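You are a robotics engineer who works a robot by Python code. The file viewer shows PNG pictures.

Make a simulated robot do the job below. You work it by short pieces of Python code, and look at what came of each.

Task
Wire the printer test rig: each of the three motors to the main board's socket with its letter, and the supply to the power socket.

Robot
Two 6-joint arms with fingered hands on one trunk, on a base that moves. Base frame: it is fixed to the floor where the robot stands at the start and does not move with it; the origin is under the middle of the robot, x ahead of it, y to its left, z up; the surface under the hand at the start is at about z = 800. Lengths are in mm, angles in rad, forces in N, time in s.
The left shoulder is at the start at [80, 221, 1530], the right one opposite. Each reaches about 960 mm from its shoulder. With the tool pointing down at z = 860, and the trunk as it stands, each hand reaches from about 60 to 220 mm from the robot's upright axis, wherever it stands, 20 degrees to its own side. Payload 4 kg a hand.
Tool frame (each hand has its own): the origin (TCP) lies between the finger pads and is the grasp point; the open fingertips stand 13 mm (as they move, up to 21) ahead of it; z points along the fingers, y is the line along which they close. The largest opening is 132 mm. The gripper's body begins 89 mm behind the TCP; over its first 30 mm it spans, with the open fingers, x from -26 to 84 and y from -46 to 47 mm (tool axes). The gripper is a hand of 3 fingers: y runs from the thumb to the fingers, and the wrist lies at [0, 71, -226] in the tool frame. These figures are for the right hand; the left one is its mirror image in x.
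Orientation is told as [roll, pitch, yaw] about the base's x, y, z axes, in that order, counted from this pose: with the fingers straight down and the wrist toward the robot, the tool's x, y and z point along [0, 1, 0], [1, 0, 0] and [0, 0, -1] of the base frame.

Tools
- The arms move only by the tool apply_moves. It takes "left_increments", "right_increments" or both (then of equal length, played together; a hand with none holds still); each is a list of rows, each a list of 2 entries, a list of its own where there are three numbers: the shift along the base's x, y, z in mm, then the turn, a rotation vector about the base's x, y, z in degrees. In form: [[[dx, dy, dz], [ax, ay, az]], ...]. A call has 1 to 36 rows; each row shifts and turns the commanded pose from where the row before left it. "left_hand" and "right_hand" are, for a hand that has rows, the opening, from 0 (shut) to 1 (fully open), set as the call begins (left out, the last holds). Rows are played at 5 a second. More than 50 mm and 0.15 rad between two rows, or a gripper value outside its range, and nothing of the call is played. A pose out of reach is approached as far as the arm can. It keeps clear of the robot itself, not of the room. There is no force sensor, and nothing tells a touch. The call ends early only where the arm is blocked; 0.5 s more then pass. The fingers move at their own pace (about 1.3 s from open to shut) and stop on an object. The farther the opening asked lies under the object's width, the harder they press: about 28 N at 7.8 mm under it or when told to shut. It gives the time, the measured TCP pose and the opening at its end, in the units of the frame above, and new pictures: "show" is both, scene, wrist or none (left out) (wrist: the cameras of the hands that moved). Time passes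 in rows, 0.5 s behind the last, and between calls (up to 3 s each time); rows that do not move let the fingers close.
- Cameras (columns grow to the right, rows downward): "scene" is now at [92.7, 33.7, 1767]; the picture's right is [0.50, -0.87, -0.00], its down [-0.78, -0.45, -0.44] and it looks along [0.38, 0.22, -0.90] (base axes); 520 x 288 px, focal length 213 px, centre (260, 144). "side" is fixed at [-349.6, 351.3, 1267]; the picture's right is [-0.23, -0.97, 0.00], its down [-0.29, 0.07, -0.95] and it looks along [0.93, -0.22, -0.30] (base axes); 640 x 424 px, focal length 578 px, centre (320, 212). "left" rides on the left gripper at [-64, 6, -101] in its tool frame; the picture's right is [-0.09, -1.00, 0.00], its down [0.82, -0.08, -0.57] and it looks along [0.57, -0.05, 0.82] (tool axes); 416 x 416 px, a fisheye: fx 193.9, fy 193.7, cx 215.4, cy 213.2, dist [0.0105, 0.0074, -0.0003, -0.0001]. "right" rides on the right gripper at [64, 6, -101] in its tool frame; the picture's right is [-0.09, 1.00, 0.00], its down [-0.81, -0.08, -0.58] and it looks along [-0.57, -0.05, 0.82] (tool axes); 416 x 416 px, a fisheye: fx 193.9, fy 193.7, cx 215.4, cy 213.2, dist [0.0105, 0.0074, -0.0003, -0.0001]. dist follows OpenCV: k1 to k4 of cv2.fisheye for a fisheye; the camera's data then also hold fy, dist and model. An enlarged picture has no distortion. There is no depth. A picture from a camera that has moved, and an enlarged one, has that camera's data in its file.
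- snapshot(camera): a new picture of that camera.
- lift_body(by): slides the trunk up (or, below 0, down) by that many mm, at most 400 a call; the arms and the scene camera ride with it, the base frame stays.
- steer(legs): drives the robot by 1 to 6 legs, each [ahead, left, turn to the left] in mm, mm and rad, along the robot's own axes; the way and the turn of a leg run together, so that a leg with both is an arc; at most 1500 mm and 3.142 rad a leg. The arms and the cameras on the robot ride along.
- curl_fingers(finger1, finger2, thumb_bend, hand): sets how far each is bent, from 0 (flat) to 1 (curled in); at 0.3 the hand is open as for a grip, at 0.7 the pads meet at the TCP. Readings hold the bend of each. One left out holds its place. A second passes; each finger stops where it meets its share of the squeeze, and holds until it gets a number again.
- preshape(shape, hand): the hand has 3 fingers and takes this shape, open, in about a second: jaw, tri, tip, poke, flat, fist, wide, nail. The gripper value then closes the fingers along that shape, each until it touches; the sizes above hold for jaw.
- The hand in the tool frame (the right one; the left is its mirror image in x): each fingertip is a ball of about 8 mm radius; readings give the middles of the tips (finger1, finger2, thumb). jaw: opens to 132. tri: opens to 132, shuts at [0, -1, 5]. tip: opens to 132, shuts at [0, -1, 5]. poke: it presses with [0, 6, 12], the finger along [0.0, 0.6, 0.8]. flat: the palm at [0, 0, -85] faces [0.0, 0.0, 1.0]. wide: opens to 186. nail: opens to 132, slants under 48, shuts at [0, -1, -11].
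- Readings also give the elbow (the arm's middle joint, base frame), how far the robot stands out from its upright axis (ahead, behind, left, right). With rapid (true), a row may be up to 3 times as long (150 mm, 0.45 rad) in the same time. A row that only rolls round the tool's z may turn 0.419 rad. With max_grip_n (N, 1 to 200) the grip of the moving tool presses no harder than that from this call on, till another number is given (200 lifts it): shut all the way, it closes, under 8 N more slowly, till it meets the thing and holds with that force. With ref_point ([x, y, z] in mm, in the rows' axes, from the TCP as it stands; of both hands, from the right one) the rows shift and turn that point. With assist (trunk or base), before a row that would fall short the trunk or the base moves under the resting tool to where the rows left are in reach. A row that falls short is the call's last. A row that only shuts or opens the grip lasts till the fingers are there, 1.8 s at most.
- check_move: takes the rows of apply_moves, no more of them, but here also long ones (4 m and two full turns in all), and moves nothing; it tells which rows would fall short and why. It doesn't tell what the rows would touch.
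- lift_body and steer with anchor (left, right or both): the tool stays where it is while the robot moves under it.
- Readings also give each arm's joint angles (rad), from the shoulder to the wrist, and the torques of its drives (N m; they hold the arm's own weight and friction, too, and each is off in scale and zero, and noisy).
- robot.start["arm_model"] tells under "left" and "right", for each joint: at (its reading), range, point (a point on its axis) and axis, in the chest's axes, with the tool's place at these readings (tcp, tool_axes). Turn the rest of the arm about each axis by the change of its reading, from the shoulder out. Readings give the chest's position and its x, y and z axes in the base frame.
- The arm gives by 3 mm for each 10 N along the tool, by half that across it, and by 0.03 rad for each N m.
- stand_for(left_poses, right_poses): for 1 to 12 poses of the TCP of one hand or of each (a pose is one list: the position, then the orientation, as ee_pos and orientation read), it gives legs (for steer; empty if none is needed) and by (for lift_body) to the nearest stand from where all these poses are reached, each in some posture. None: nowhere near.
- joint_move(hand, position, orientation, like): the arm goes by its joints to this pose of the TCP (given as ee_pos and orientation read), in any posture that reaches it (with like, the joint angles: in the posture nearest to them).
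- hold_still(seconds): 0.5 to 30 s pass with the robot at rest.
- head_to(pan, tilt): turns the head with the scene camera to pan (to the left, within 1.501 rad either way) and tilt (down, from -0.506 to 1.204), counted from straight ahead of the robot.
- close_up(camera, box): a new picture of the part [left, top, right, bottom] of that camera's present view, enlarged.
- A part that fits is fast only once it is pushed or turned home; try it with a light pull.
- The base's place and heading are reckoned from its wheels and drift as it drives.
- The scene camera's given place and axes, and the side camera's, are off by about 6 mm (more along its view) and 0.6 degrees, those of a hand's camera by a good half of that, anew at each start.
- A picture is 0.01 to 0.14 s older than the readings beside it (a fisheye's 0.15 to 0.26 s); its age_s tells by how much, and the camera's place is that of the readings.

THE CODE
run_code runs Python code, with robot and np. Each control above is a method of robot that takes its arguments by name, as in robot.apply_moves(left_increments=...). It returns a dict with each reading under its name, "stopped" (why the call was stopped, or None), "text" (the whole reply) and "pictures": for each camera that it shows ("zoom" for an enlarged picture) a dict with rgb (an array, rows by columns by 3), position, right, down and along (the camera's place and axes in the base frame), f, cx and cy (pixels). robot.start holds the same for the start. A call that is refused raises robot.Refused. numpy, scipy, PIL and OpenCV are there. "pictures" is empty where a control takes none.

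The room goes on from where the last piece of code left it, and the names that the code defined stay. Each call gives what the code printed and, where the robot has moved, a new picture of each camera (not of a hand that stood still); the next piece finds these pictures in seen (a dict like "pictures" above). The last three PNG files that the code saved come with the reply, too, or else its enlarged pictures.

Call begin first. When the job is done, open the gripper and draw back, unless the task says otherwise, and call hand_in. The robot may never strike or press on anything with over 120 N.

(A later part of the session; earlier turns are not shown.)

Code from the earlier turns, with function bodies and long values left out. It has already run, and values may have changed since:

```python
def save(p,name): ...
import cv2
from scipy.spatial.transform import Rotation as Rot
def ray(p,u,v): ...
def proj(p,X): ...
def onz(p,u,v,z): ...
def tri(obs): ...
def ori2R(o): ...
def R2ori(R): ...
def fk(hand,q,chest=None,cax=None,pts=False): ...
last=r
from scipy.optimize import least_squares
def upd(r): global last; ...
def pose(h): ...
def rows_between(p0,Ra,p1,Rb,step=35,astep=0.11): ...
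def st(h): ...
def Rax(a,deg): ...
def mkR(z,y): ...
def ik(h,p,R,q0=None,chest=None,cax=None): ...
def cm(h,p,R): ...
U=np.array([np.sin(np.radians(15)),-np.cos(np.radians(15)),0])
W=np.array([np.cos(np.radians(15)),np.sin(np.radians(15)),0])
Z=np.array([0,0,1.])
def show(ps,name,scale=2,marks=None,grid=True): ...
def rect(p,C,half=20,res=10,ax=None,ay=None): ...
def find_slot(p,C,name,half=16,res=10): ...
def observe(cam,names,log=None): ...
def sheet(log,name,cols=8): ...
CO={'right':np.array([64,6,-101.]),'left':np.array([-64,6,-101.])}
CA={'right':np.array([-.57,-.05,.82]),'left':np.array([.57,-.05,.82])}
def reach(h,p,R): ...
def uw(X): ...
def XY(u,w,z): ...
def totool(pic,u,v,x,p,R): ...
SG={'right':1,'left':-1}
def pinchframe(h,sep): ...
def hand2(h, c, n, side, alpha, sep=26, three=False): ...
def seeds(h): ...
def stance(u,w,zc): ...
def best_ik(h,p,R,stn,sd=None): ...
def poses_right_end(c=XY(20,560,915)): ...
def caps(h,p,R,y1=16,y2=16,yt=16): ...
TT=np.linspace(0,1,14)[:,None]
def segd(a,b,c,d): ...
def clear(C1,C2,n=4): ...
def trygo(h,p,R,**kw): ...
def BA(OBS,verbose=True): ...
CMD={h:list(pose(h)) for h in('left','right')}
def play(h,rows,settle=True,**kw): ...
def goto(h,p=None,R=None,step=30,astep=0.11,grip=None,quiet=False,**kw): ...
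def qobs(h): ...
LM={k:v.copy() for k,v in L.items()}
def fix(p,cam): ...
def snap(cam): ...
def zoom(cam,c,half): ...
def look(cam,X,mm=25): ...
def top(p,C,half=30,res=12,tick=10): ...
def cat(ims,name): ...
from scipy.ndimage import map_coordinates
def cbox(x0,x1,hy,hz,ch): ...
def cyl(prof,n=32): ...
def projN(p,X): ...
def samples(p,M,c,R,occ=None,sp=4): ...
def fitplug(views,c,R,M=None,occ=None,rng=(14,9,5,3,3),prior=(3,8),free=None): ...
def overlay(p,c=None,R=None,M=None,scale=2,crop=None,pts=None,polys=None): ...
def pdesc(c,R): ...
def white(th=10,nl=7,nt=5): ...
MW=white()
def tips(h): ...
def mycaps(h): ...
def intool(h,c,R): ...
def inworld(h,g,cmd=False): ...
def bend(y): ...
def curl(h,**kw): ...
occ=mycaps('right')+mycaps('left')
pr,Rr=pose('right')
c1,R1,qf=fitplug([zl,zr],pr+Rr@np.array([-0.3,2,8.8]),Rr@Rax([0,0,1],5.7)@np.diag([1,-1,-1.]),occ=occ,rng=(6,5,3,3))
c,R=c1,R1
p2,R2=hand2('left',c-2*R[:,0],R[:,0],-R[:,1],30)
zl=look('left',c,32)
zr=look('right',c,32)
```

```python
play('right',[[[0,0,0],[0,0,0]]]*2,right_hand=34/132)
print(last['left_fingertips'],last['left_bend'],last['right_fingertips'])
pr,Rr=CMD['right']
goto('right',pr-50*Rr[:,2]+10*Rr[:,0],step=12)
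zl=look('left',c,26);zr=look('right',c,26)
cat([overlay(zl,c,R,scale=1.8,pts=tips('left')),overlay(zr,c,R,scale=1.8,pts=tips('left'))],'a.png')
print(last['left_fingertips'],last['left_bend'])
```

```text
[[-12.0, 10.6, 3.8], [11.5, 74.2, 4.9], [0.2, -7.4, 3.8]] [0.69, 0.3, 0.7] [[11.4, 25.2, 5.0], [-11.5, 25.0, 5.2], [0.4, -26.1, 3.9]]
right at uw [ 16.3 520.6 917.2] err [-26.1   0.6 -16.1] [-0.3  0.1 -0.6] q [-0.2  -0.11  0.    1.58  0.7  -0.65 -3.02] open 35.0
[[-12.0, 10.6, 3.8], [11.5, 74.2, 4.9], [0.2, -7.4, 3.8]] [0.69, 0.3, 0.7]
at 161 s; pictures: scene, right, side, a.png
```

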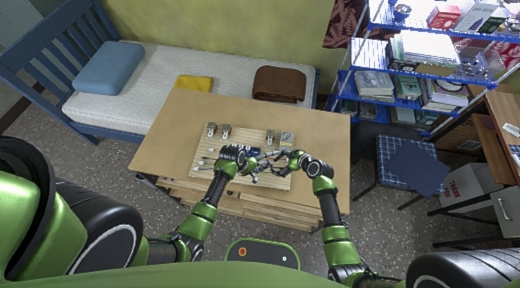

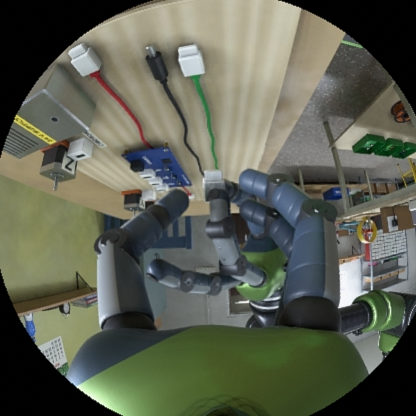

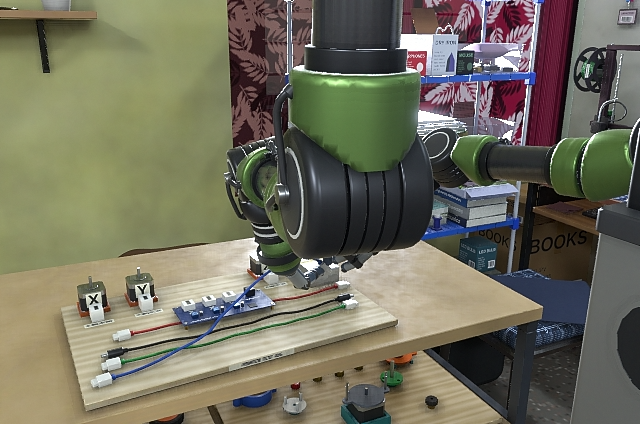

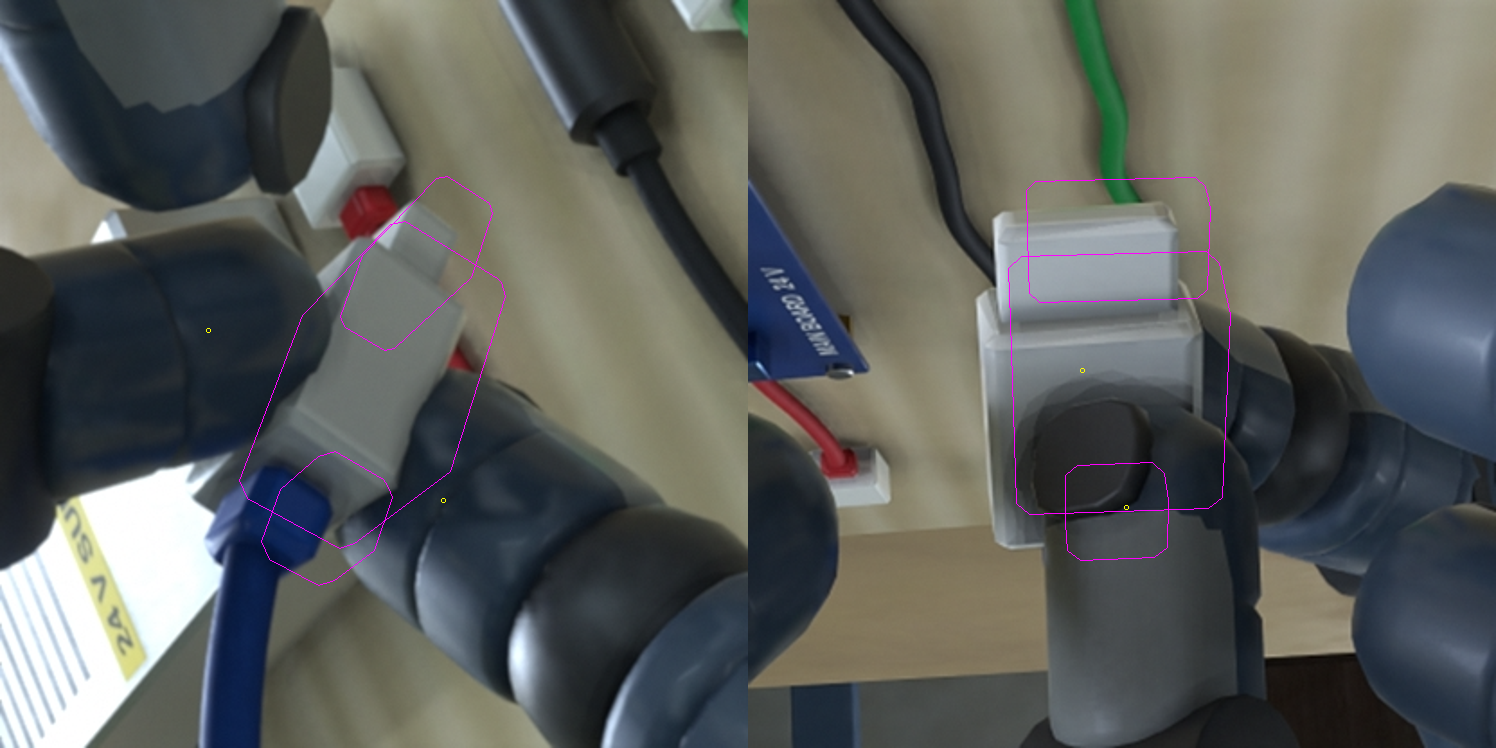

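```python
def play(h,rows,settle=True,**kw):
    stp=None
    for i in range(0,len(rows),36):
        r=upd(robot.apply_moves(**{h+'_increments':rows[i:i+36]},**kw))
        for d,a in rows[i:i+36]:
            CMD[h][0]=CMD[h][0]+np.array(d);CMD[h][1]=Rot.from_rotvec(np.radians(a)).as_matrix()@CMD[h][1]
        stp=r.get('stopped')
        ex=[l for l in r['text'].split('\n') if 'short' in l or 'block' in l]
        if ex: print('!!',ex);stp=stp or 'short'
        if stp: break
    if settle or stp: r=upd(robot.hold_still(seconds=0.5))
    if stp: CMD[h]=list(pose(h))
    return stp
CMD['right']=list(pose('right'))
occ=mycaps('right')+mycaps('left')
c0=c+R@np.array([-1.5,2.2,2.0])
for th,nt in[(10,5),(11,5),(10,4.5),(11,5.5),(9,4.5)]:
    c1,R1,qf=fitplug([zl,zr],c0,R,white(th,7,nt),occ=occ,rng=(14,12,9,5,3,3));print(th,nt,pdesc(c1,R1),qf)
c1,R1,qf=fitplug([zl,zr],c0,R,occ=occ,rng=(14,12,9,5,3,3))
cat([overlay(zl,c1,R1,scale=1.8,pts=tips('left')),overlay(zr,c1,R1,scale=1.8)],'a.png')
print('left tips in plug frame',[(R1.T@(t-c1)).round(1) for t in tips('left')])
```

```text
10 5 c [ -5.7 520.2 902.5] n [ 0.688 -0.063 -0.723] a [0.122 0.992 0.029] b [ 0.715 -0.108  0.69 ] (168, 0.61, 0.81)
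11 5 c [ -5.5 520.1 902.7] n [ 0.668 -0.058 -0.742] a [0.093 0.996 0.006] b [ 0.739 -0.073  0.67 ] (169, 0.88, 0.66)
10 4.5 c [ -5.6 520.2 902.4] n [ 0.69  -0.072 -0.72 ] a [0.136 0.99  0.032] b [ 0.711 -0.12   0.693] (170, 0.49, 0.75)
11 5.5 c [ -5.4 520.2 902.6] n [ 0.69  -0.063 -0.721] a [0.111 0.994 0.019] b [ 0.715 -0.093  0.693] (170, 0.69, 0.66)
9 4.5 c [ -5.6 520.2 902.4] n [ 0.692 -0.069 -0.718] a [0.146 0.988 0.046] b [ 0.706 -0.137  0.694] (165, 0.53, 0.72)
left tips in plug frame [array([-2.2, -1.5, 10.3]), array([-29. ,  44.8,  52. ]), array([ -1.5,  -0.1, -11.4])]
at 161 s; pictures: a.png
```

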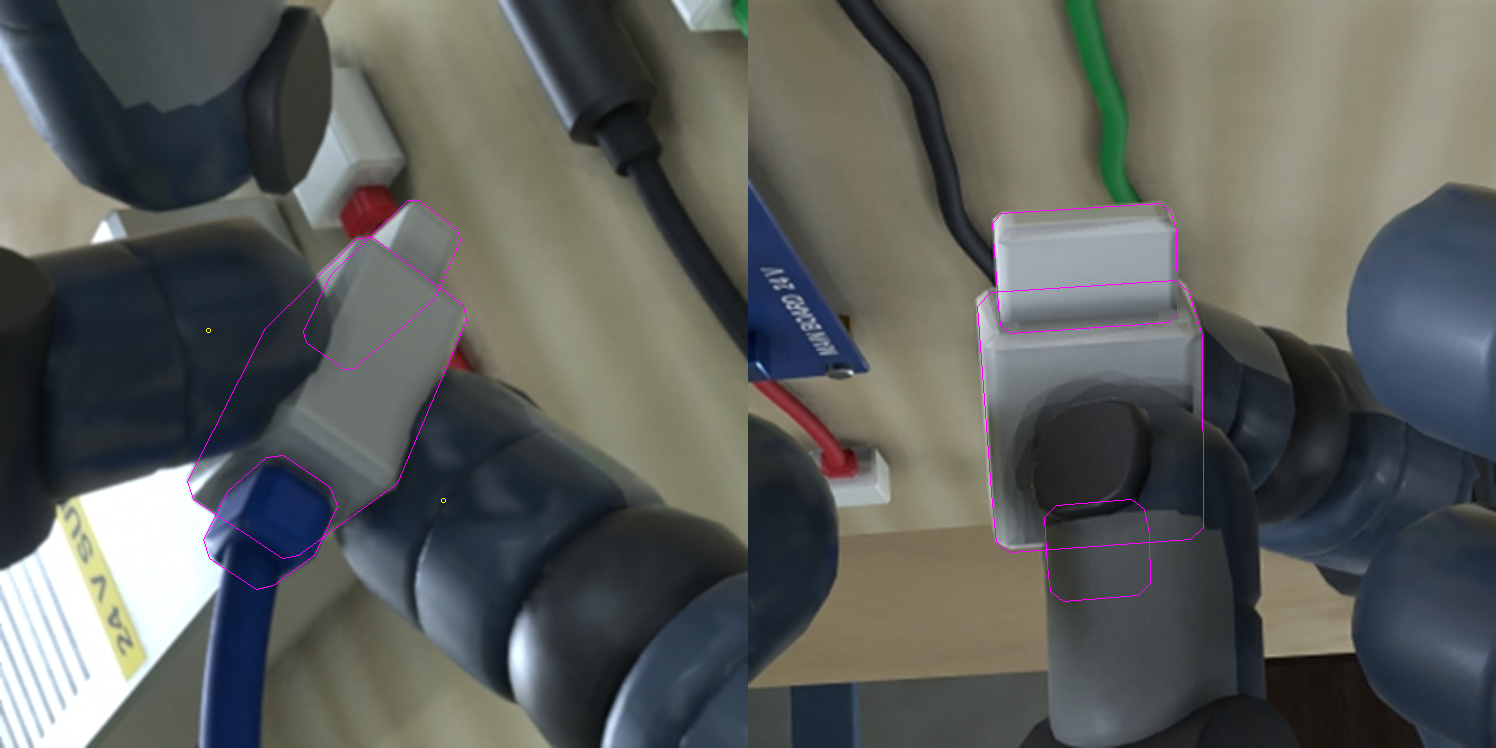

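```python
G2=intool('left',c1,R1);print(G2)
ang=np.radians(0.2);US=U*np.cos(ang)+W*np.sin(ang);WS=np.cross(Z,US)
def toolfor(g,c,R):
    Rt=R@g[1].T;return c-Rt@g[0],Rt
def camlook(h,tgt,az_dir,elev,dist,roll=0,up=True):
    # camera at dist from tgt; az_dir = horizontal unit vector from target to camera; palm above the camera if up
    e=np.radians(elev);d=-(az_dir*np.cos(e)+Z*np.sin(e));pos=tgt-dist*d
    a=CA[h]/np.linalg.norm(CA[h]);t=np.array([-SG[h],0,0.]);t=t-a*(t@a);t/=np.linalg.norm(t)
    v=Z-d*(d@Z);v/=np.linalg.norm(v);v=Rax(d,roll)@(v if up else -v)
    R=np.array([d,v,np.cross(d,v)]).T@np.array([a,t,np.cross(a,t)])
    return pos-R@CO[h],R
RI=np.array([-Z,WS,US]).T;print(np.linalg.det(RI))
pI,RtI=toolfor(G2,LM['bY']+[0,0,16+20],RI)
print(uw(pI),R2ori(RtI))
for el,ds,azd,roll in[(28,220,0,0),(28,220,-15,0),(28,220,0,15),(28,220,0,-15),(28,220,15,0)]:
    pO,RO=camlook('right',LM['bY'],Rax(Z,azd)@U,el,ds,roll)
    q,e=ik('right',pO,RO)
    print(el,ds,azd,roll,uw(pO),q,round(e,1),clear(caps('right',pO,RO,74,74,75),caps('left',pI,RtI,10,74,8),2),reach('right',pO,RO)[1].split('\n')[0][:150])
```

```text
(array([-6.222,  1.858,  5.807]), array([[-0.379,  0.761, -0.526],
       [-0.296,  0.438,  0.849],
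       [ 0.877,  0.478,  0.059]]))
1.0000000000000002
[-136.954  636.282  875.604] [ 0.408 -0.301 -0.829]
28 220 0 0 [-40.728 634.992 875.337] [-0.362  0.365  0.     0.977  0.236 -0.591 -2.76 ] 0.0 [(34.3, 't1', 'f22'), (35.7, 't2', 'f22')] every row is in reach
28 220 -15 0 [-43.871 611.438 875.337] [-0.444  0.243  0.     1.155 -0.184 -0.639 -2.168] 0.0 [(35.1, 'f21', 'cam'), (37.6, 'f20', 'cam')] every row is in reach
28 220 0 15 [-40.829 633.679 875.526] [-0.347  0.485  0.     0.815  0.189 -0.744 -2.567] 0.0 [(44.0, 'f22', 'cam'), (45.3, 't1', 'f22')] every row is in reach
28 220 0 -15 [-40.791 636.316 875.454] [-0.383  0.269  0.     1.076  0.336 -0.411 -3.002] 7.4 [(24.3, 't1', 'f22'), (24.3, 't2', 'f22')] every row is in reach
28 220 15 0 [-43.789 658.558 875.337] [-0.369  0.48   0.     0.845  0.343 -0.643 -3.002] 36.4 [(34.4, 't1', 'f22'), (35.5, 't0', 'f22')] right hand would fall short: row 2, 3, 4 (row 2: joint 6 at its end (1 is at the shoulder); short by 30.0 mm and 0.087 rad; another posture of the arm
at 161 s; pictures: scene, side
```

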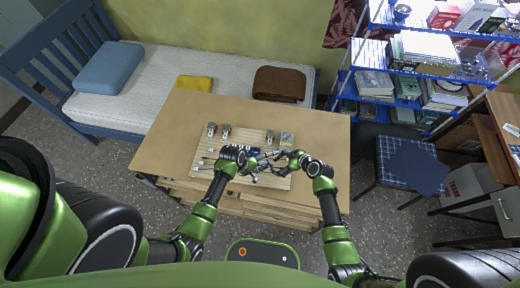

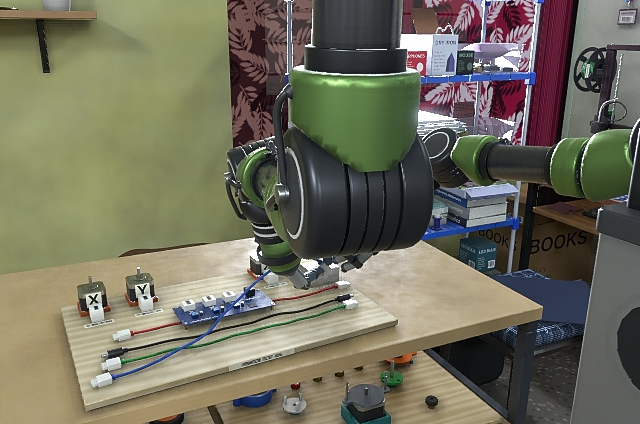

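```python
ENV={'base':([-375,455,790],[95,750,812]),'table':([-720,400,700],[375,950,800]),'pcb':([-223,580,812],[-73,648,823]),'pcbparts':([-205,588,812],[-115,604,830]),'socks':([-214,624,812],[-86,646,836]),'supply':([24,620,812],[86,746,845])}
for k in('mX','mY','mZ'):
    u0,w0,_=uw(LM[k]);ENV[k]=([u0-24,w0+17,812],[u0+24,w0+65,853]);ENV[k+'sh']=([u0-3,w0+38,812],[u0+3,w0+44,873]);ENV[k+'so']=([u0-10,w0-11,812],[u0+10,w0+16,833])
def envclear(C,n=3,skip=()):
    L=[]
    for nm,a,b,rr in C:
        A=a+TT*(b-a);A=np.stack([A@U,A@W,A[:,2]],1)
        for k,(lo,hi) in ENV.items():
            if k in skip: continue
            L.append((round(float(np.linalg.norm(np.maximum(0,np.maximum(np.array(lo)-A,A-np.array(hi))),axis=1).min()-rr),1),nm,k))
    return sorted(L)[:n]
pO,RO=camlook('right',LM['bY'],Rax(Z,-12)@U,28,220,8)
print(envclear(caps('right',pO,RO,74,74,75)),envclear(caps('left',pI-[0,0,27],RtI,10,74,8)))
trygo('right',CMD['right'][0]+XY(30,10,25),Rax(U,12)@CMD['right'][1])
trygo('left',pI+[0,0,15],RtI,step=15,astep=0.07)
trygo('right',pO+XY(30,0,40),RO,grip=1.0);trygo('right',pO,RO)
trygo('left',pI,RtI,step=8)
def slotpoly(k,dz=0,hu=3.3,hw=7.3): return [LM[k]+a*hu*US+b*hw*WS+dz*Z for a,b in[(-1,-1),(1,-1),(1,1),(-1,1)]]
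c,R=inworld('left',G2)
zl=look('left',(c+LM['bY'])/2,30);zr=look('right',(c+LM['bY'])/2,35)
cat([overlay(zl,c,R,scale=1.8,polys=[slotpoly('bY')]),overlay(zr,c,R,scale=1.8,polys=[slotpoly('bY')])],'a.png')
```

```text
[(10.5, 't2', 'mZ'), (17.7, 't2', 'mZso'), (24.0, 't1', 'mZ')] [(-1.4, 'f12', 'socks'), (-1.3, 't2', 'socks'), (7.1, 't1', 'socks')]
NO: right hand would fall short: row 1, 2 (row 1: joint 6 at its end (1 is at the shoulder); short by 17.0 mm and 0.087 rad; another posture of the arm reaches the last pose; with assist the robot looks for a place from which the rows are in reach)
left at uw [-135.9  638.3  889.9] err [ 1.   2.  -0.7] [ 0.2 -0.2 -0.1] q [-0.26  0.21  0.    1.29 -0.53 -1.55 -0.62] open 6.2
right at uw [-13.  615.1 916.4] err [-0.1 -0.3  1. ] [-0.1  0.1 -0.2] q [-0.35  0.23  0.    1.32 -0.01 -0.88 -2.32] open 132.1
right at uw [-42.6 615.7 876.3] err [0.3 0.3 0.9] [-0.1  0.1 -0.2] q [-0.41  0.29  0.    1.11 -0.07 -0.74 -2.23] open 132.1
left at uw [-137.7  637.9  875.3] err [-0.7  1.6 -0.3] [ 0.2 -0.2 -0.1] q [-0.26  0.22  0.    1.24 -0.53 -1.51 -0.59] open 6.2
at 170 s; pictures: scene, right, left, side, a.png
```

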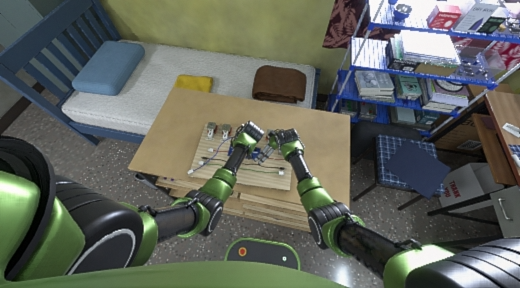

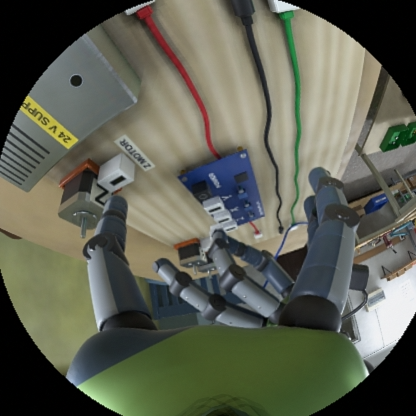

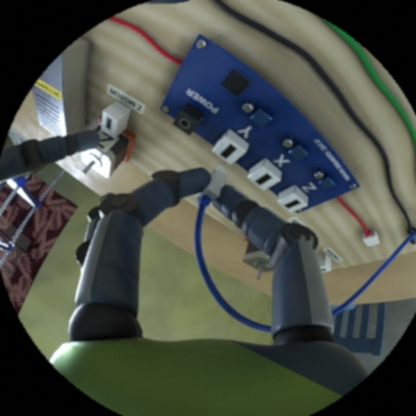

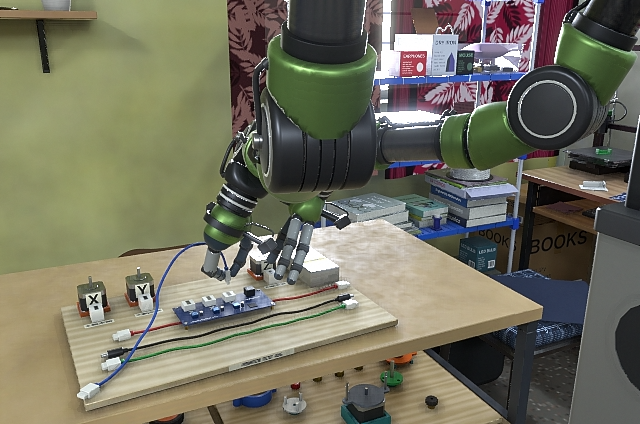

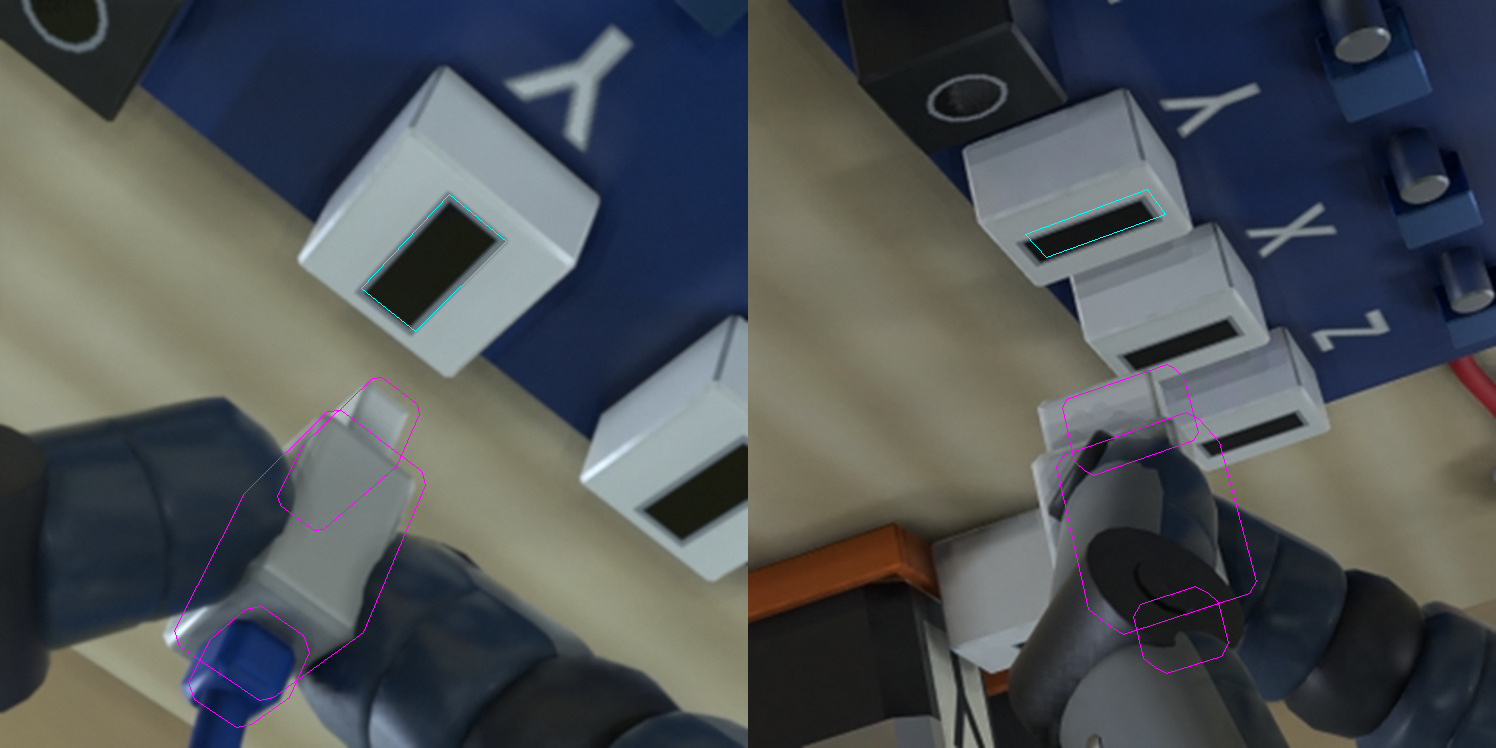

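```python
def slotpts(k):
    if k in('sup','bP'):
        a=np.linspace(0,2*np.pi,40,endpoint=False);D=np.cos(a)[:,None]*US+np.sin(a)[:,None]*WS
        return LM[k]+RHOLE*D,D
    X=[];N=[]
    for s in(-1,1):
        for t in np.linspace(-6,6,16): X.append(LM[k]+s*2.9*US+t*WS);N.append(s*US)
        for t in np.linspace(-2.2,2.2,10): X.append(LM[k]+s*6.9*WS+t*US);N.append(s*WS)
    return np.array(X),np.array(N)
RHOLE=3.0
def align(p,k,plug=None,M=None,occ=None,rng=(12,8,4,3),verbose=True):
    M=M or MW;p=dict(p);gr=cv2.GaussianBlur(p['rgb'].astype(np.float32).mean(2),(0,0),0.8)
    X,D=slotpts(k);keep=np.ones(len(X),bool);q=projN(p,X)
    if plug is not None:
        for V in M:
            hq=cv2.convexHull(projN(p,plug[0]+V@plug[1].T).astype(np.float32))
            keep&=np.array([cv2.pointPolygonTest(hq,tuple(map(float,x)),True)<-4 for x in q])
    if occ:
        o=p['position'];v=X-o;Lv=np.linalg.norm(v,axis=1);v/=Lv[:,None]
        for _,a,b,rr in occ:
            for A in a+TT*(b-a):
                t=v@(A-o);keep&=~((np.linalg.norm(A-o-v*t[:,None],axis=1)<rr+1)&(t<Lv)&(t>25))
    X,D=X[keep],D[keep]
    if len(X)<8:
        print('   align: slot hidden');return p
    d=LM[k]-p['position'];d/=np.linalg.norm(d);e1=np.cross(d,Z);e1/=np.linalg.norm(e1);e2=np.cross(d,e1);tot=np.zeros(3)
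    for kk in rng:
        q=projN(p,X);Tg=np.cross(Z,D);t2=projN(p,X+.1*Tg)-q;N=np.stack([t2[:,1],-t2[:,0]],1);N/=np.linalg.norm(N,axis=1)[:,None]
        N*=np.sign((N*(projN(p,X+.1*D)-q)).sum(1))[:,None]
        s=np.arange(-kk-1,kk+1.01,.25);pts=q[:,None]+s[None,:,None]*N[:,None]
        v=map_coordinates(gr,[pts[...,1],pts[...,0]],order=1,mode='nearest');v=np.log(v+10);g=v[:,4:]-v[:,:-4];ss=s[2:-2]
        j=np.argmax(g,1);T=q+ss[j][:,None]*N
        def f(x):
            pp=dict(p);pp['position']=p['position']+x[0]*e1+x[1]*e2
            return np.r_[((projN(pp,X)-T)*N).sum(1)-x[2],x[:2]*.3,x[2]*2]
        s_=least_squares(f,np.zeros(3),loss='cauchy',f_scale=1)
        sh=s_.x[0]*e1+s_.x[1]*e2;p['position']=p['position']+sh;tot+=sh
    if verbose: print('   align',p.get('cam'),len(X),'shift',uw(tot).round(2),'bias',s_.x[2].round(2),'med',np.median(np.abs(s_.fun[:-3])).round(2))
    return p
def rel(k,c,R,nl=16):
    tip=c+nl*R[:,0]-LM[k]
    sg=np.sign(R[:,1]@WS)
    return 'tip du %.2f dw %.2f dz %.2f | tilt u %.1f w %.1f yaw %.1f'%(tip@US,tip@WS,tip[2],np.degrees(R[:,0]@US),np.degrees(R[:,0]@WS),np.degrees(-sg*R[:,1]@US))
goto('left',CMD['left'][0]+[0,0,-13])
c,R=inworld('left',G2);occ=mycaps('left')+mycaps('right')
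zl=look('left',(c+LM['bY'])/2,24);zr=look('right',(c+LM['bY'])/2,24);zs=look('side',(c+LM['bY'])/2)
al=align(zl,'bY',(c,R),occ=occ);ar=align(zr,'bY',(c,R),occ=occ);asd=align(zs,'bY',(c,R),occ=occ)
print('pred',rel('bY',c,R))
c1,R1,qf=fitplug([al,ar,asd],c,R,occ=occ,rng=(14,12,9,5,3,3));print(rel('bY',c1,R1),qf)
cat([overlay(al,c1,R1,scale=1.8,polys=[slotpoly('bY')]),overlay(ar,c1,R1,scale=1.8,polys=[slotpoly('bY')])],'a.png')
overlay(asd,c1,R1,scale=4,polys=[slotpoly('bY')],crop=(c1,350)).save('b.png')
```

```text
left at uw [-136.6  636.7  861.4] err [ 0.4  0.5 -1.2] [ 0.2 -0.2 -0.1] q [-0.26  0.23  0.    1.18 -0.54 -1.47 -0.57] open 6.2
   align left 33 shift [0.17 0.09 0.04] bias 1.75 med 0.01
   align right 52 shift [ 0.22 -0.8  -0.7 ] bias 0.32 med 0.57
   align side 46 shift [0.02 0.08 0.17] bias -0.02 med 0.28
pred tip du 0.35 dw 0.55 dz 5.78 | tilt u -0.1 w 0.3 yaw -0.1
tip du -0.73 dw 3.63 dz 5.25 | tilt u 0.5 w -0.5 yaw -1.8 (150, 0.57, 0.84)
at 171 s; pictures: scene, left, side, a.png, b.png
```

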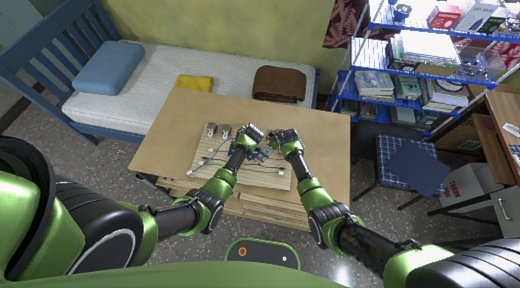

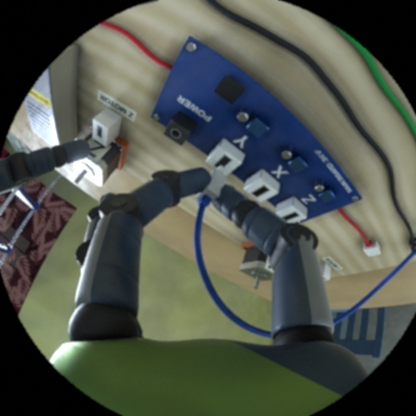

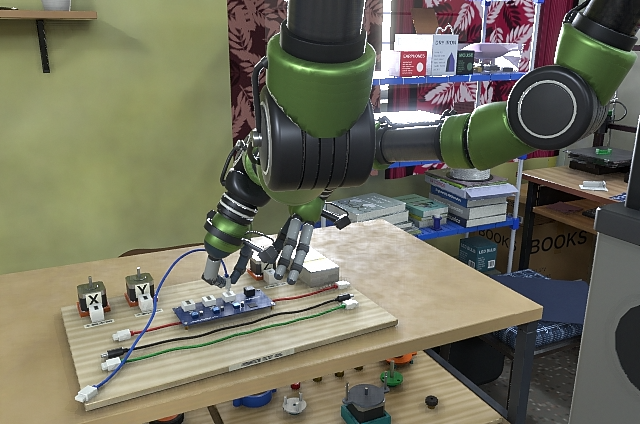

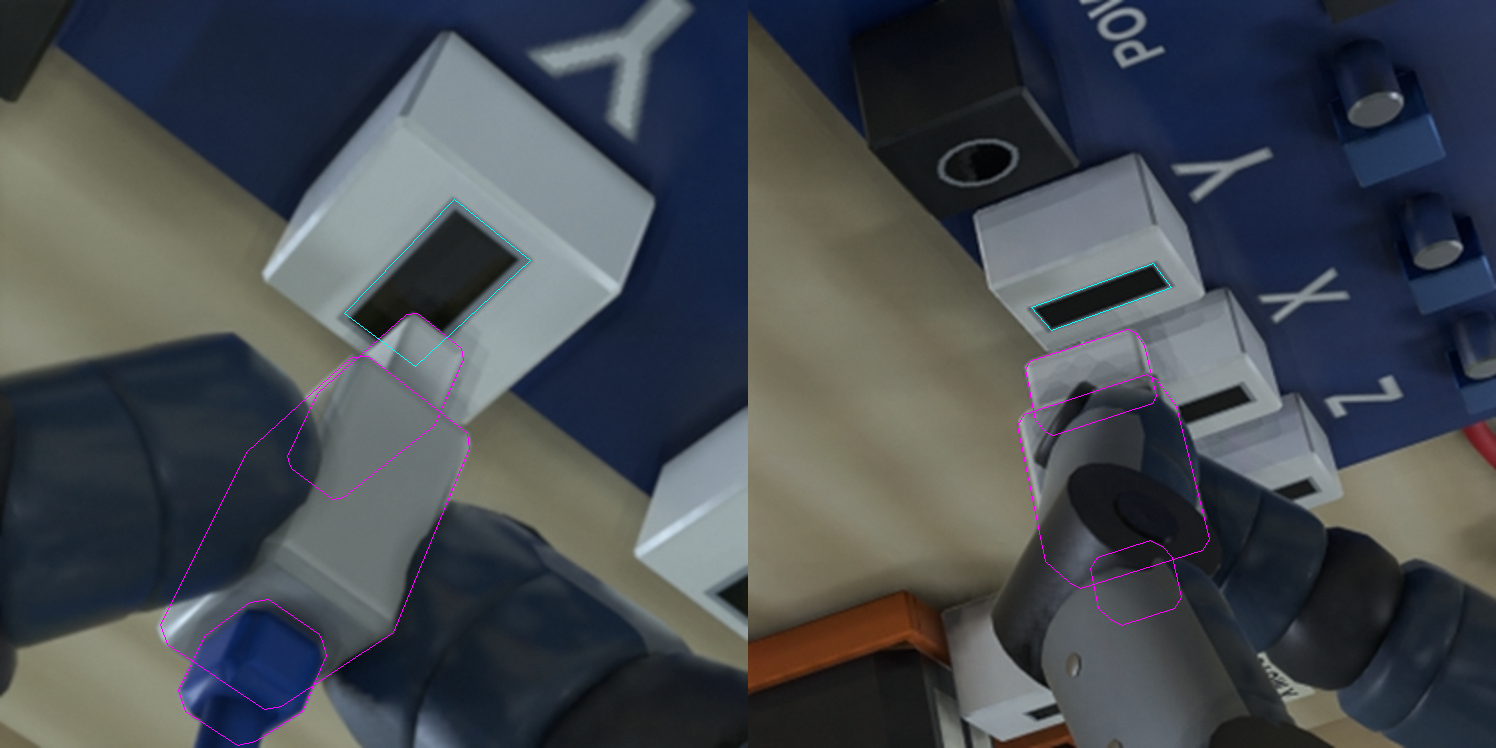

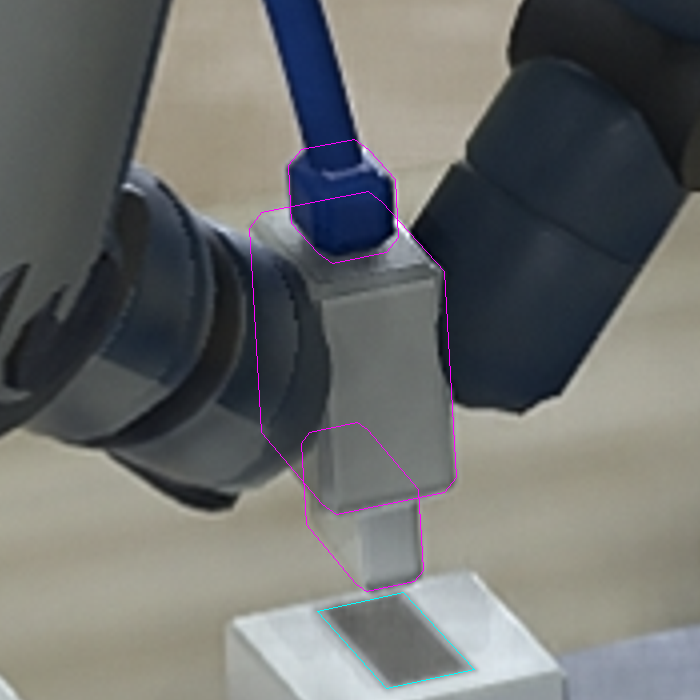

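```python
print('old',G2[0]);G2=intool('left',c1,R1);print('new',G2[0])
def measure(h,k,g,cams,M=None,name='a.png',rng=(12,9,5,3,3),pics=True,nl=16):
    c,R=inworld(h,g);occ=mycaps('left')+mycaps('right');V=[]
    for cam in cams:
        z=look(cam,(c+LM[k])/2,24);V.append(align(z,k,(c,R),M,occ=occ))
    c1,R1,qf=fitplug(V,c,R,M,occ=occ,rng=rng,prior=(2,4))
    print(k,rel(k,c1,R1,nl),qf,'in tool',intool(h,c1,R1)[0].round(1))
    if pics:
        ims=[]
        for v in V:
            px=v['f']/np.linalg.norm(c1-v['position']);sc=11.5/px
            ims.append(overlay(v,c1,R1,M,scale=sc,polys=[slotpoly(k) if k not in('sup','bP') else slotpts(k)[0]],crop=(c1+5*R1[:,0],250)))
        cat(ims,name)
    return c1,R1
def correct(h,k,c1,R1,dz,nl=16,rot=True,round_=False,**kw):
    # bring tip to dz above slot centre, upright
    if round_: 
        ax=np.cross(R1[:,0],-Z);dR=Rot.from_rotvec(ax).as_matrix()
    else:
        sg=np.sign(R1[:,1]@WS);dR=np.array([-Z,sg*WS,sg*US]).T@R1.T
    if not rot: dR=np.eye(3)
    tip=c1+nl*R1[:,0];p,Rt=pose(h)
    d=(LM[k]+dz*Z)-tip+(dR-np.eye(3))@(p-tip)
    return goto(h,CMD[h][0]+d,dR@CMD[h][1],quiet=True,**kw)
correct('left','bY',c1,R1,2.0)
c1,R1=measure('left','bY',G2,['left','right','side'])
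```

```text
old [-6.222  1.858  5.807]
new [-3.264  2.059  7.776]
   align left 35 shift [-0.06  0.09  0.11] bias 1.26 med 0.15
   align right 52 shift [ 0.05 -0.62 -0.33] bias 1.71 med 0.31
   align side 34 shift [-0.11  0.16  0.25] bias 0.21 med 0.21
bY tip du -0.02 dw 0.08 dz 2.18 | tilt u 0.6 w -1.3 yaw 1.1 (164, 0.63, 0.74) in tool [-5.4  1.8  7.7]
at 173 s; pictures: scene, left, side, a.png
```

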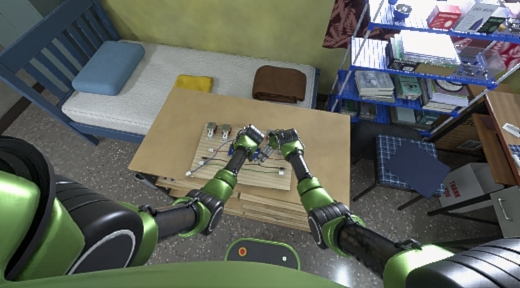

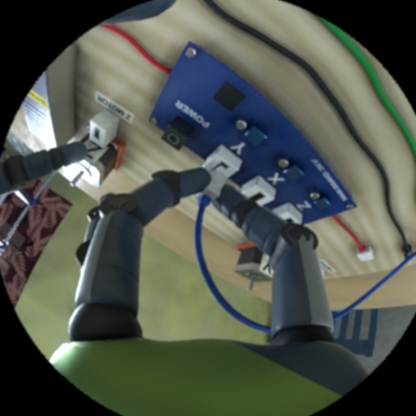

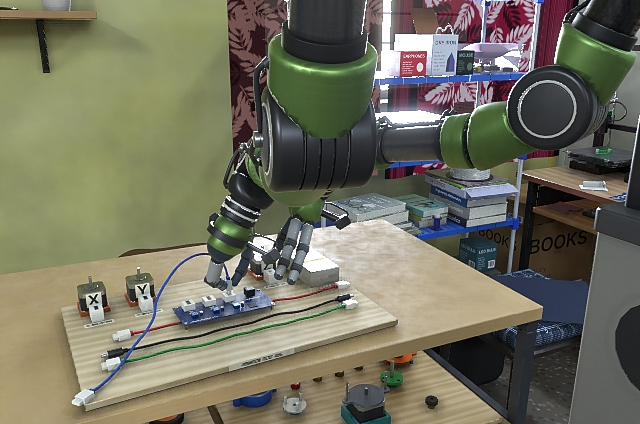

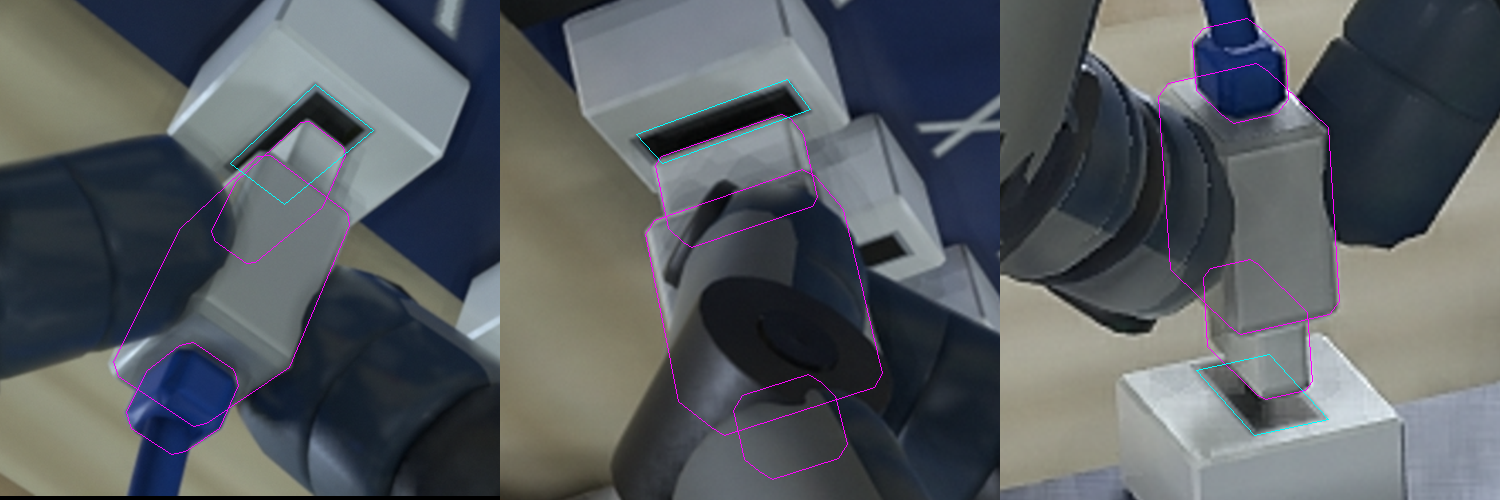

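```python
G2=intool('left',c1,R1)
T0=np.array(last['left_joint torques'])
goto('left',CMD['left'][0]+[0,0,-5],step=1.5)
print(np.array(last['left_joint torques'])-T0)
def measure2(h,k,c,R,cams,M=None,name='a.png',rng=(9,5,3,3),nl=16,ref=None):
    occ=mycaps('left')+mycaps('right');V=[look(cam,LM[k]+8*Z,24) for cam in cams]
    M=M or MW;M2=[M[0],M[2]]
    c1,R1,qf=fitplug(V,c,R,M2,occ=occ,rng=rng,prior=(2,3))
    print(k,rel(k,c1,R1,nl),qf,'in tool',intool(h,c1,R1)[0].round(1) if h else '')
    ims=[]
    for v in V:
        px=v['f']/np.linalg.norm(c1-v['position']);sc=11.5/px
        ims.append(overlay(v,None,None,M,scale=sc,crop=(c1+3*R1[:,0],250)))
    cat(ims,name)
    return c1,R1
c1,R1=measure2('left','bY',*inworld('left',G2),['left','right','side'])
```

```text
left at uw [-136.1  634.3  855. ] err [-0.1  2.   0.6] [-0.4 -0.2  0.1] q [-0.26  0.23  0.    1.16 -0.54 -1.47 -0.52] open 6.1
[-0.7  -0.67  0.34 -0.37  0.37 -0.03 -0.04]
bY tip du -0.33 dw -0.43 dz -1.78 | tilt u 0.2 w 0.8 yaw 0.0 (123, 0.78, 0.63) in tool [-5.2  0.9  7.3]
at 175 s; pictures: scene, left, side, a.png
```

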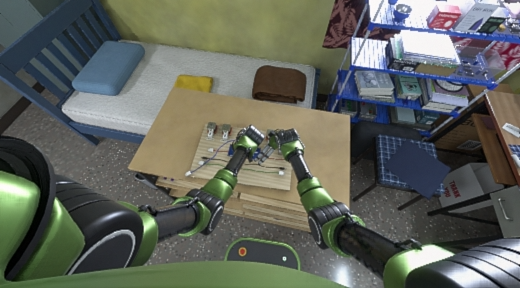

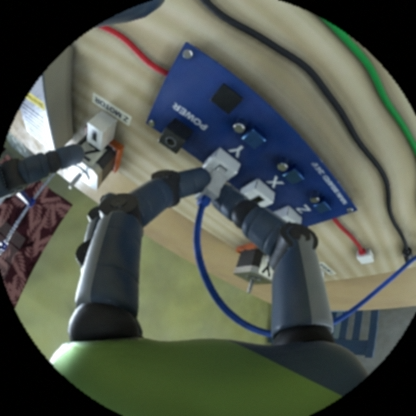

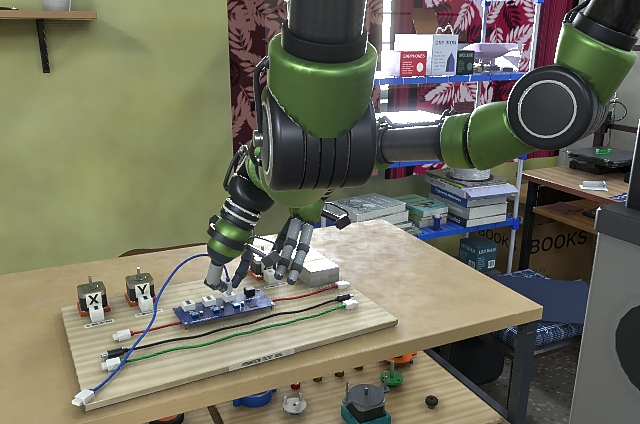

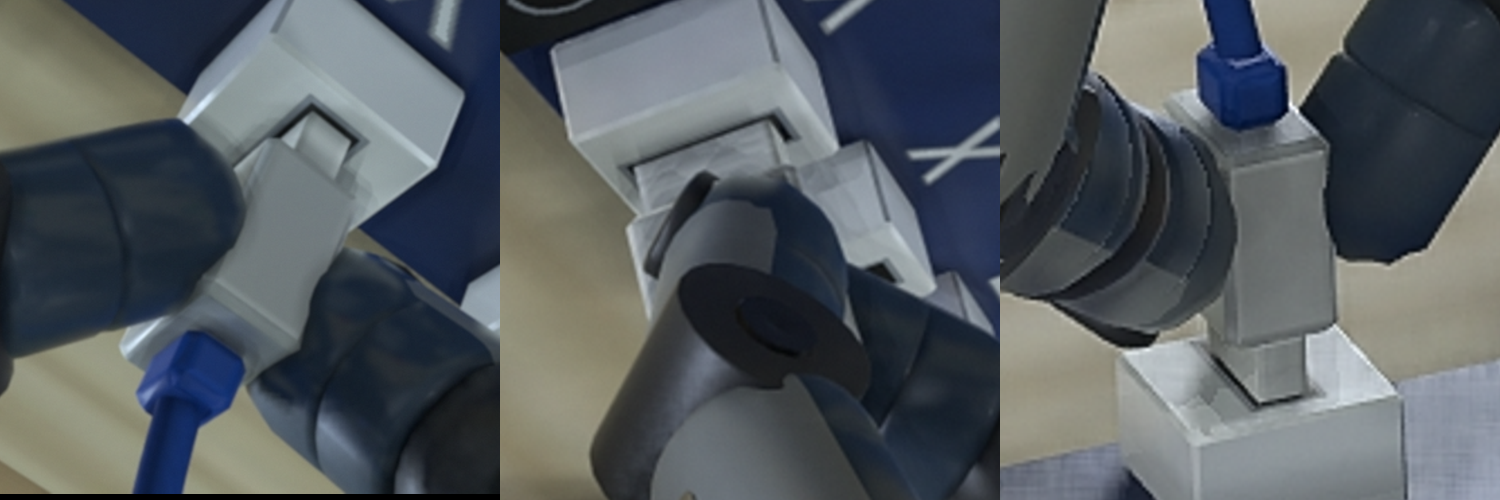

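```python
for d,nm in[(4,'a.png'),(3,'b.png')]:
    goto('left',CMD['left'][0]+[0,0,-d],step=1.5)
    print(np.array(last['left_joint torques'])-T0,last['left_fingertips'])
    c1,R1=measure2('left','bY',*inworld('left',G2),['left','right','side'],name=nm)
```

```text
left at uw [-136.1  635.1  853.6] err [-0.1  2.7  3.2] [-0.2 -0.3 -0.2] q [-0.26  0.23  0.    1.16 -0.54 -1.46 -0.52] open 6.1
[-0.49 -1.76 -0.06 -2.4   0.62  0.09 -0.12] [[-12.3, 11.1, 3.7], [11.5, 74.2, 4.9], [0.2, -7.4, 3.8]]
bY tip du 0.49 dw 1.38 dz -3.69 | tilt u -0.6 w -0.3 yaw 0.2 (112, 0.96, 0.59) in tool [-4.9  2.3  8.4]
left at uw [-136.5  633.9  852.3] err [-0.6  1.6  4.9] [-0.2 -0.3 -0.2] q [-0.26  0.23  0.    1.14 -0.54 -1.45 -0.51] open 5.5
[-0.16 -3.58  0.28 -3.76  0.69 -0.06 -0.29] [[-11.7, 11.6, 4.2], [11.5, 74.2, 4.9], [-0.3, -6.0, 4.0]]
bY tip du 0.85 dw -1.09 dz -3.71 | tilt u -0.1 w 1.3 yaw -7.2 (96, 0.92, 0.58) in tool [-6.1  2.4  6.5]
at 177 s; pictures: scene, left, side, a.png, b.png
```

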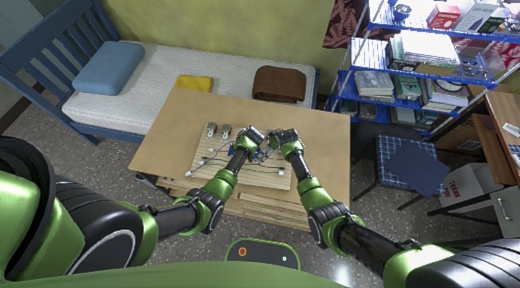

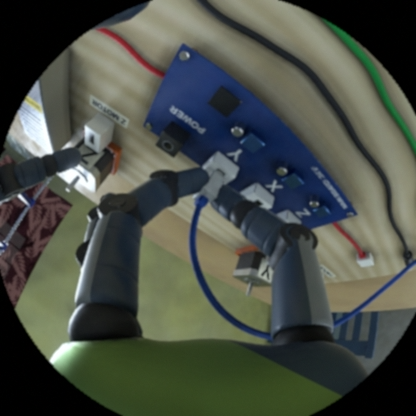

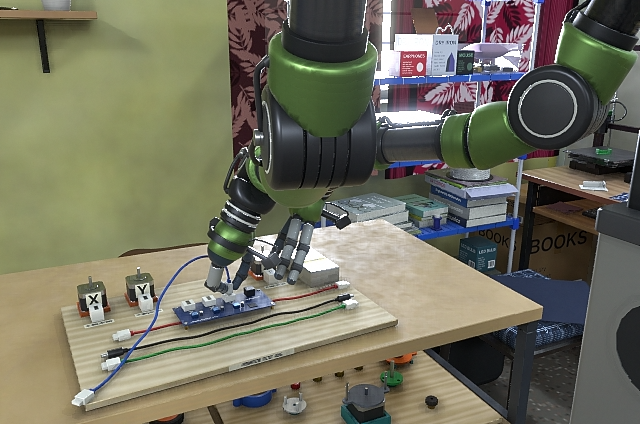

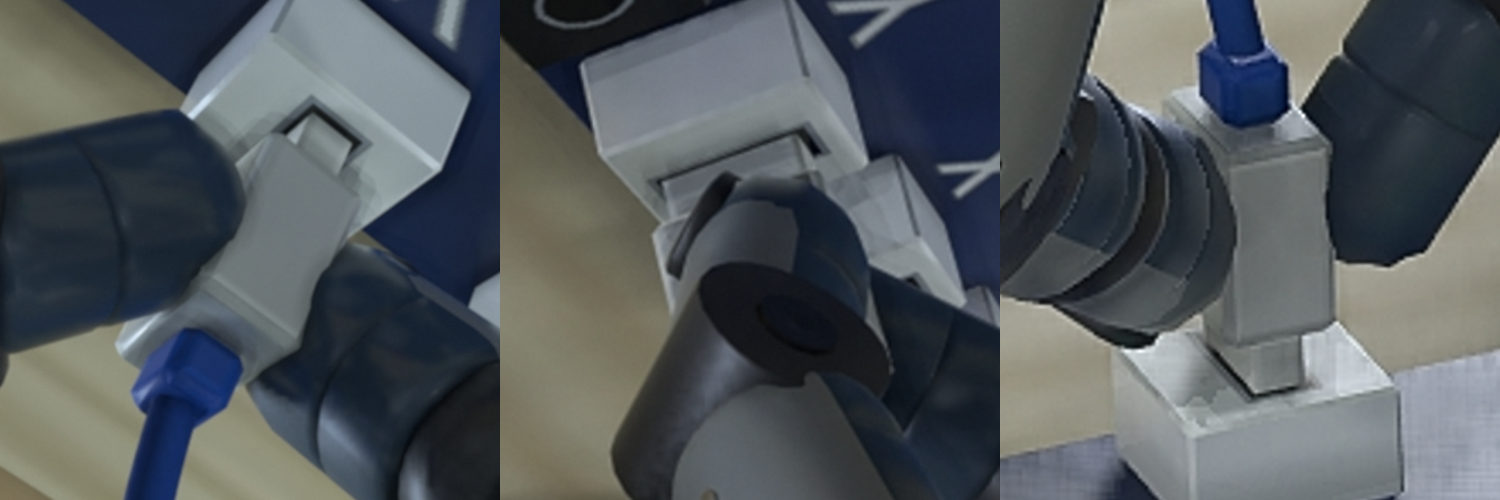

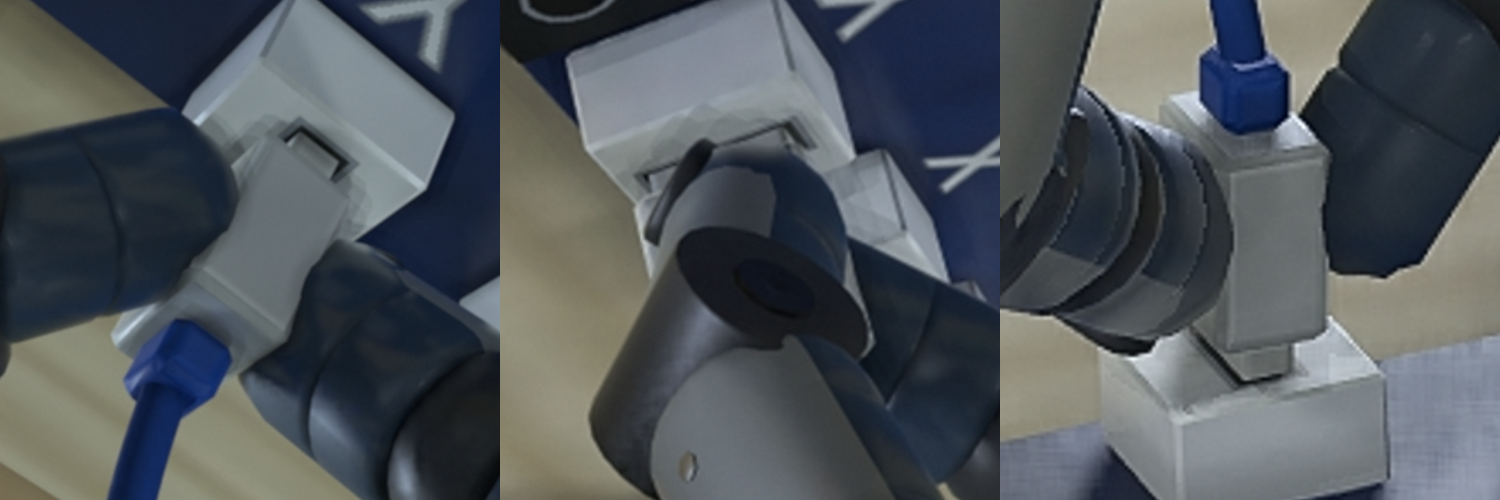

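```python
def views(k,cams,name='a.png',dz=10,sc_=11.5,half=250):
    ims=[]
    for cam in cams:
        v=look(cam,LM[k]+dz*Z,24);px=v['f']/np.linalg.norm(LM[k]-v['position'])
        ims.append(overlay(v,scale=sc_/px,crop=(LM[k]+dz*Z,half)))
    cat(ims,name)
goto('left',CMD['left'][0]+[0,0,-3],step=1.5)
print(np.array(last['left_joint torques'])-T0,last['left_fingertips'])
views('bY',['left','right','side'])
```

```text
left at uw [-136.2  633.7  848.2] err [-0.3  1.4  3.8] [-0.4 -0.2 -0.1] q [-0.26  0.23  0.    1.13 -0.54 -1.44 -0.51] open 5.5
[-0.17 -3.46  0.53 -3.45  0.8   0.   -0.19] [[-11.7, 11.6, 4.2], [11.5, 74.2, 4.9], [-0.3, -6.0, 4.0]]
at 178 s; pictures: scene, left, side, a.png
```

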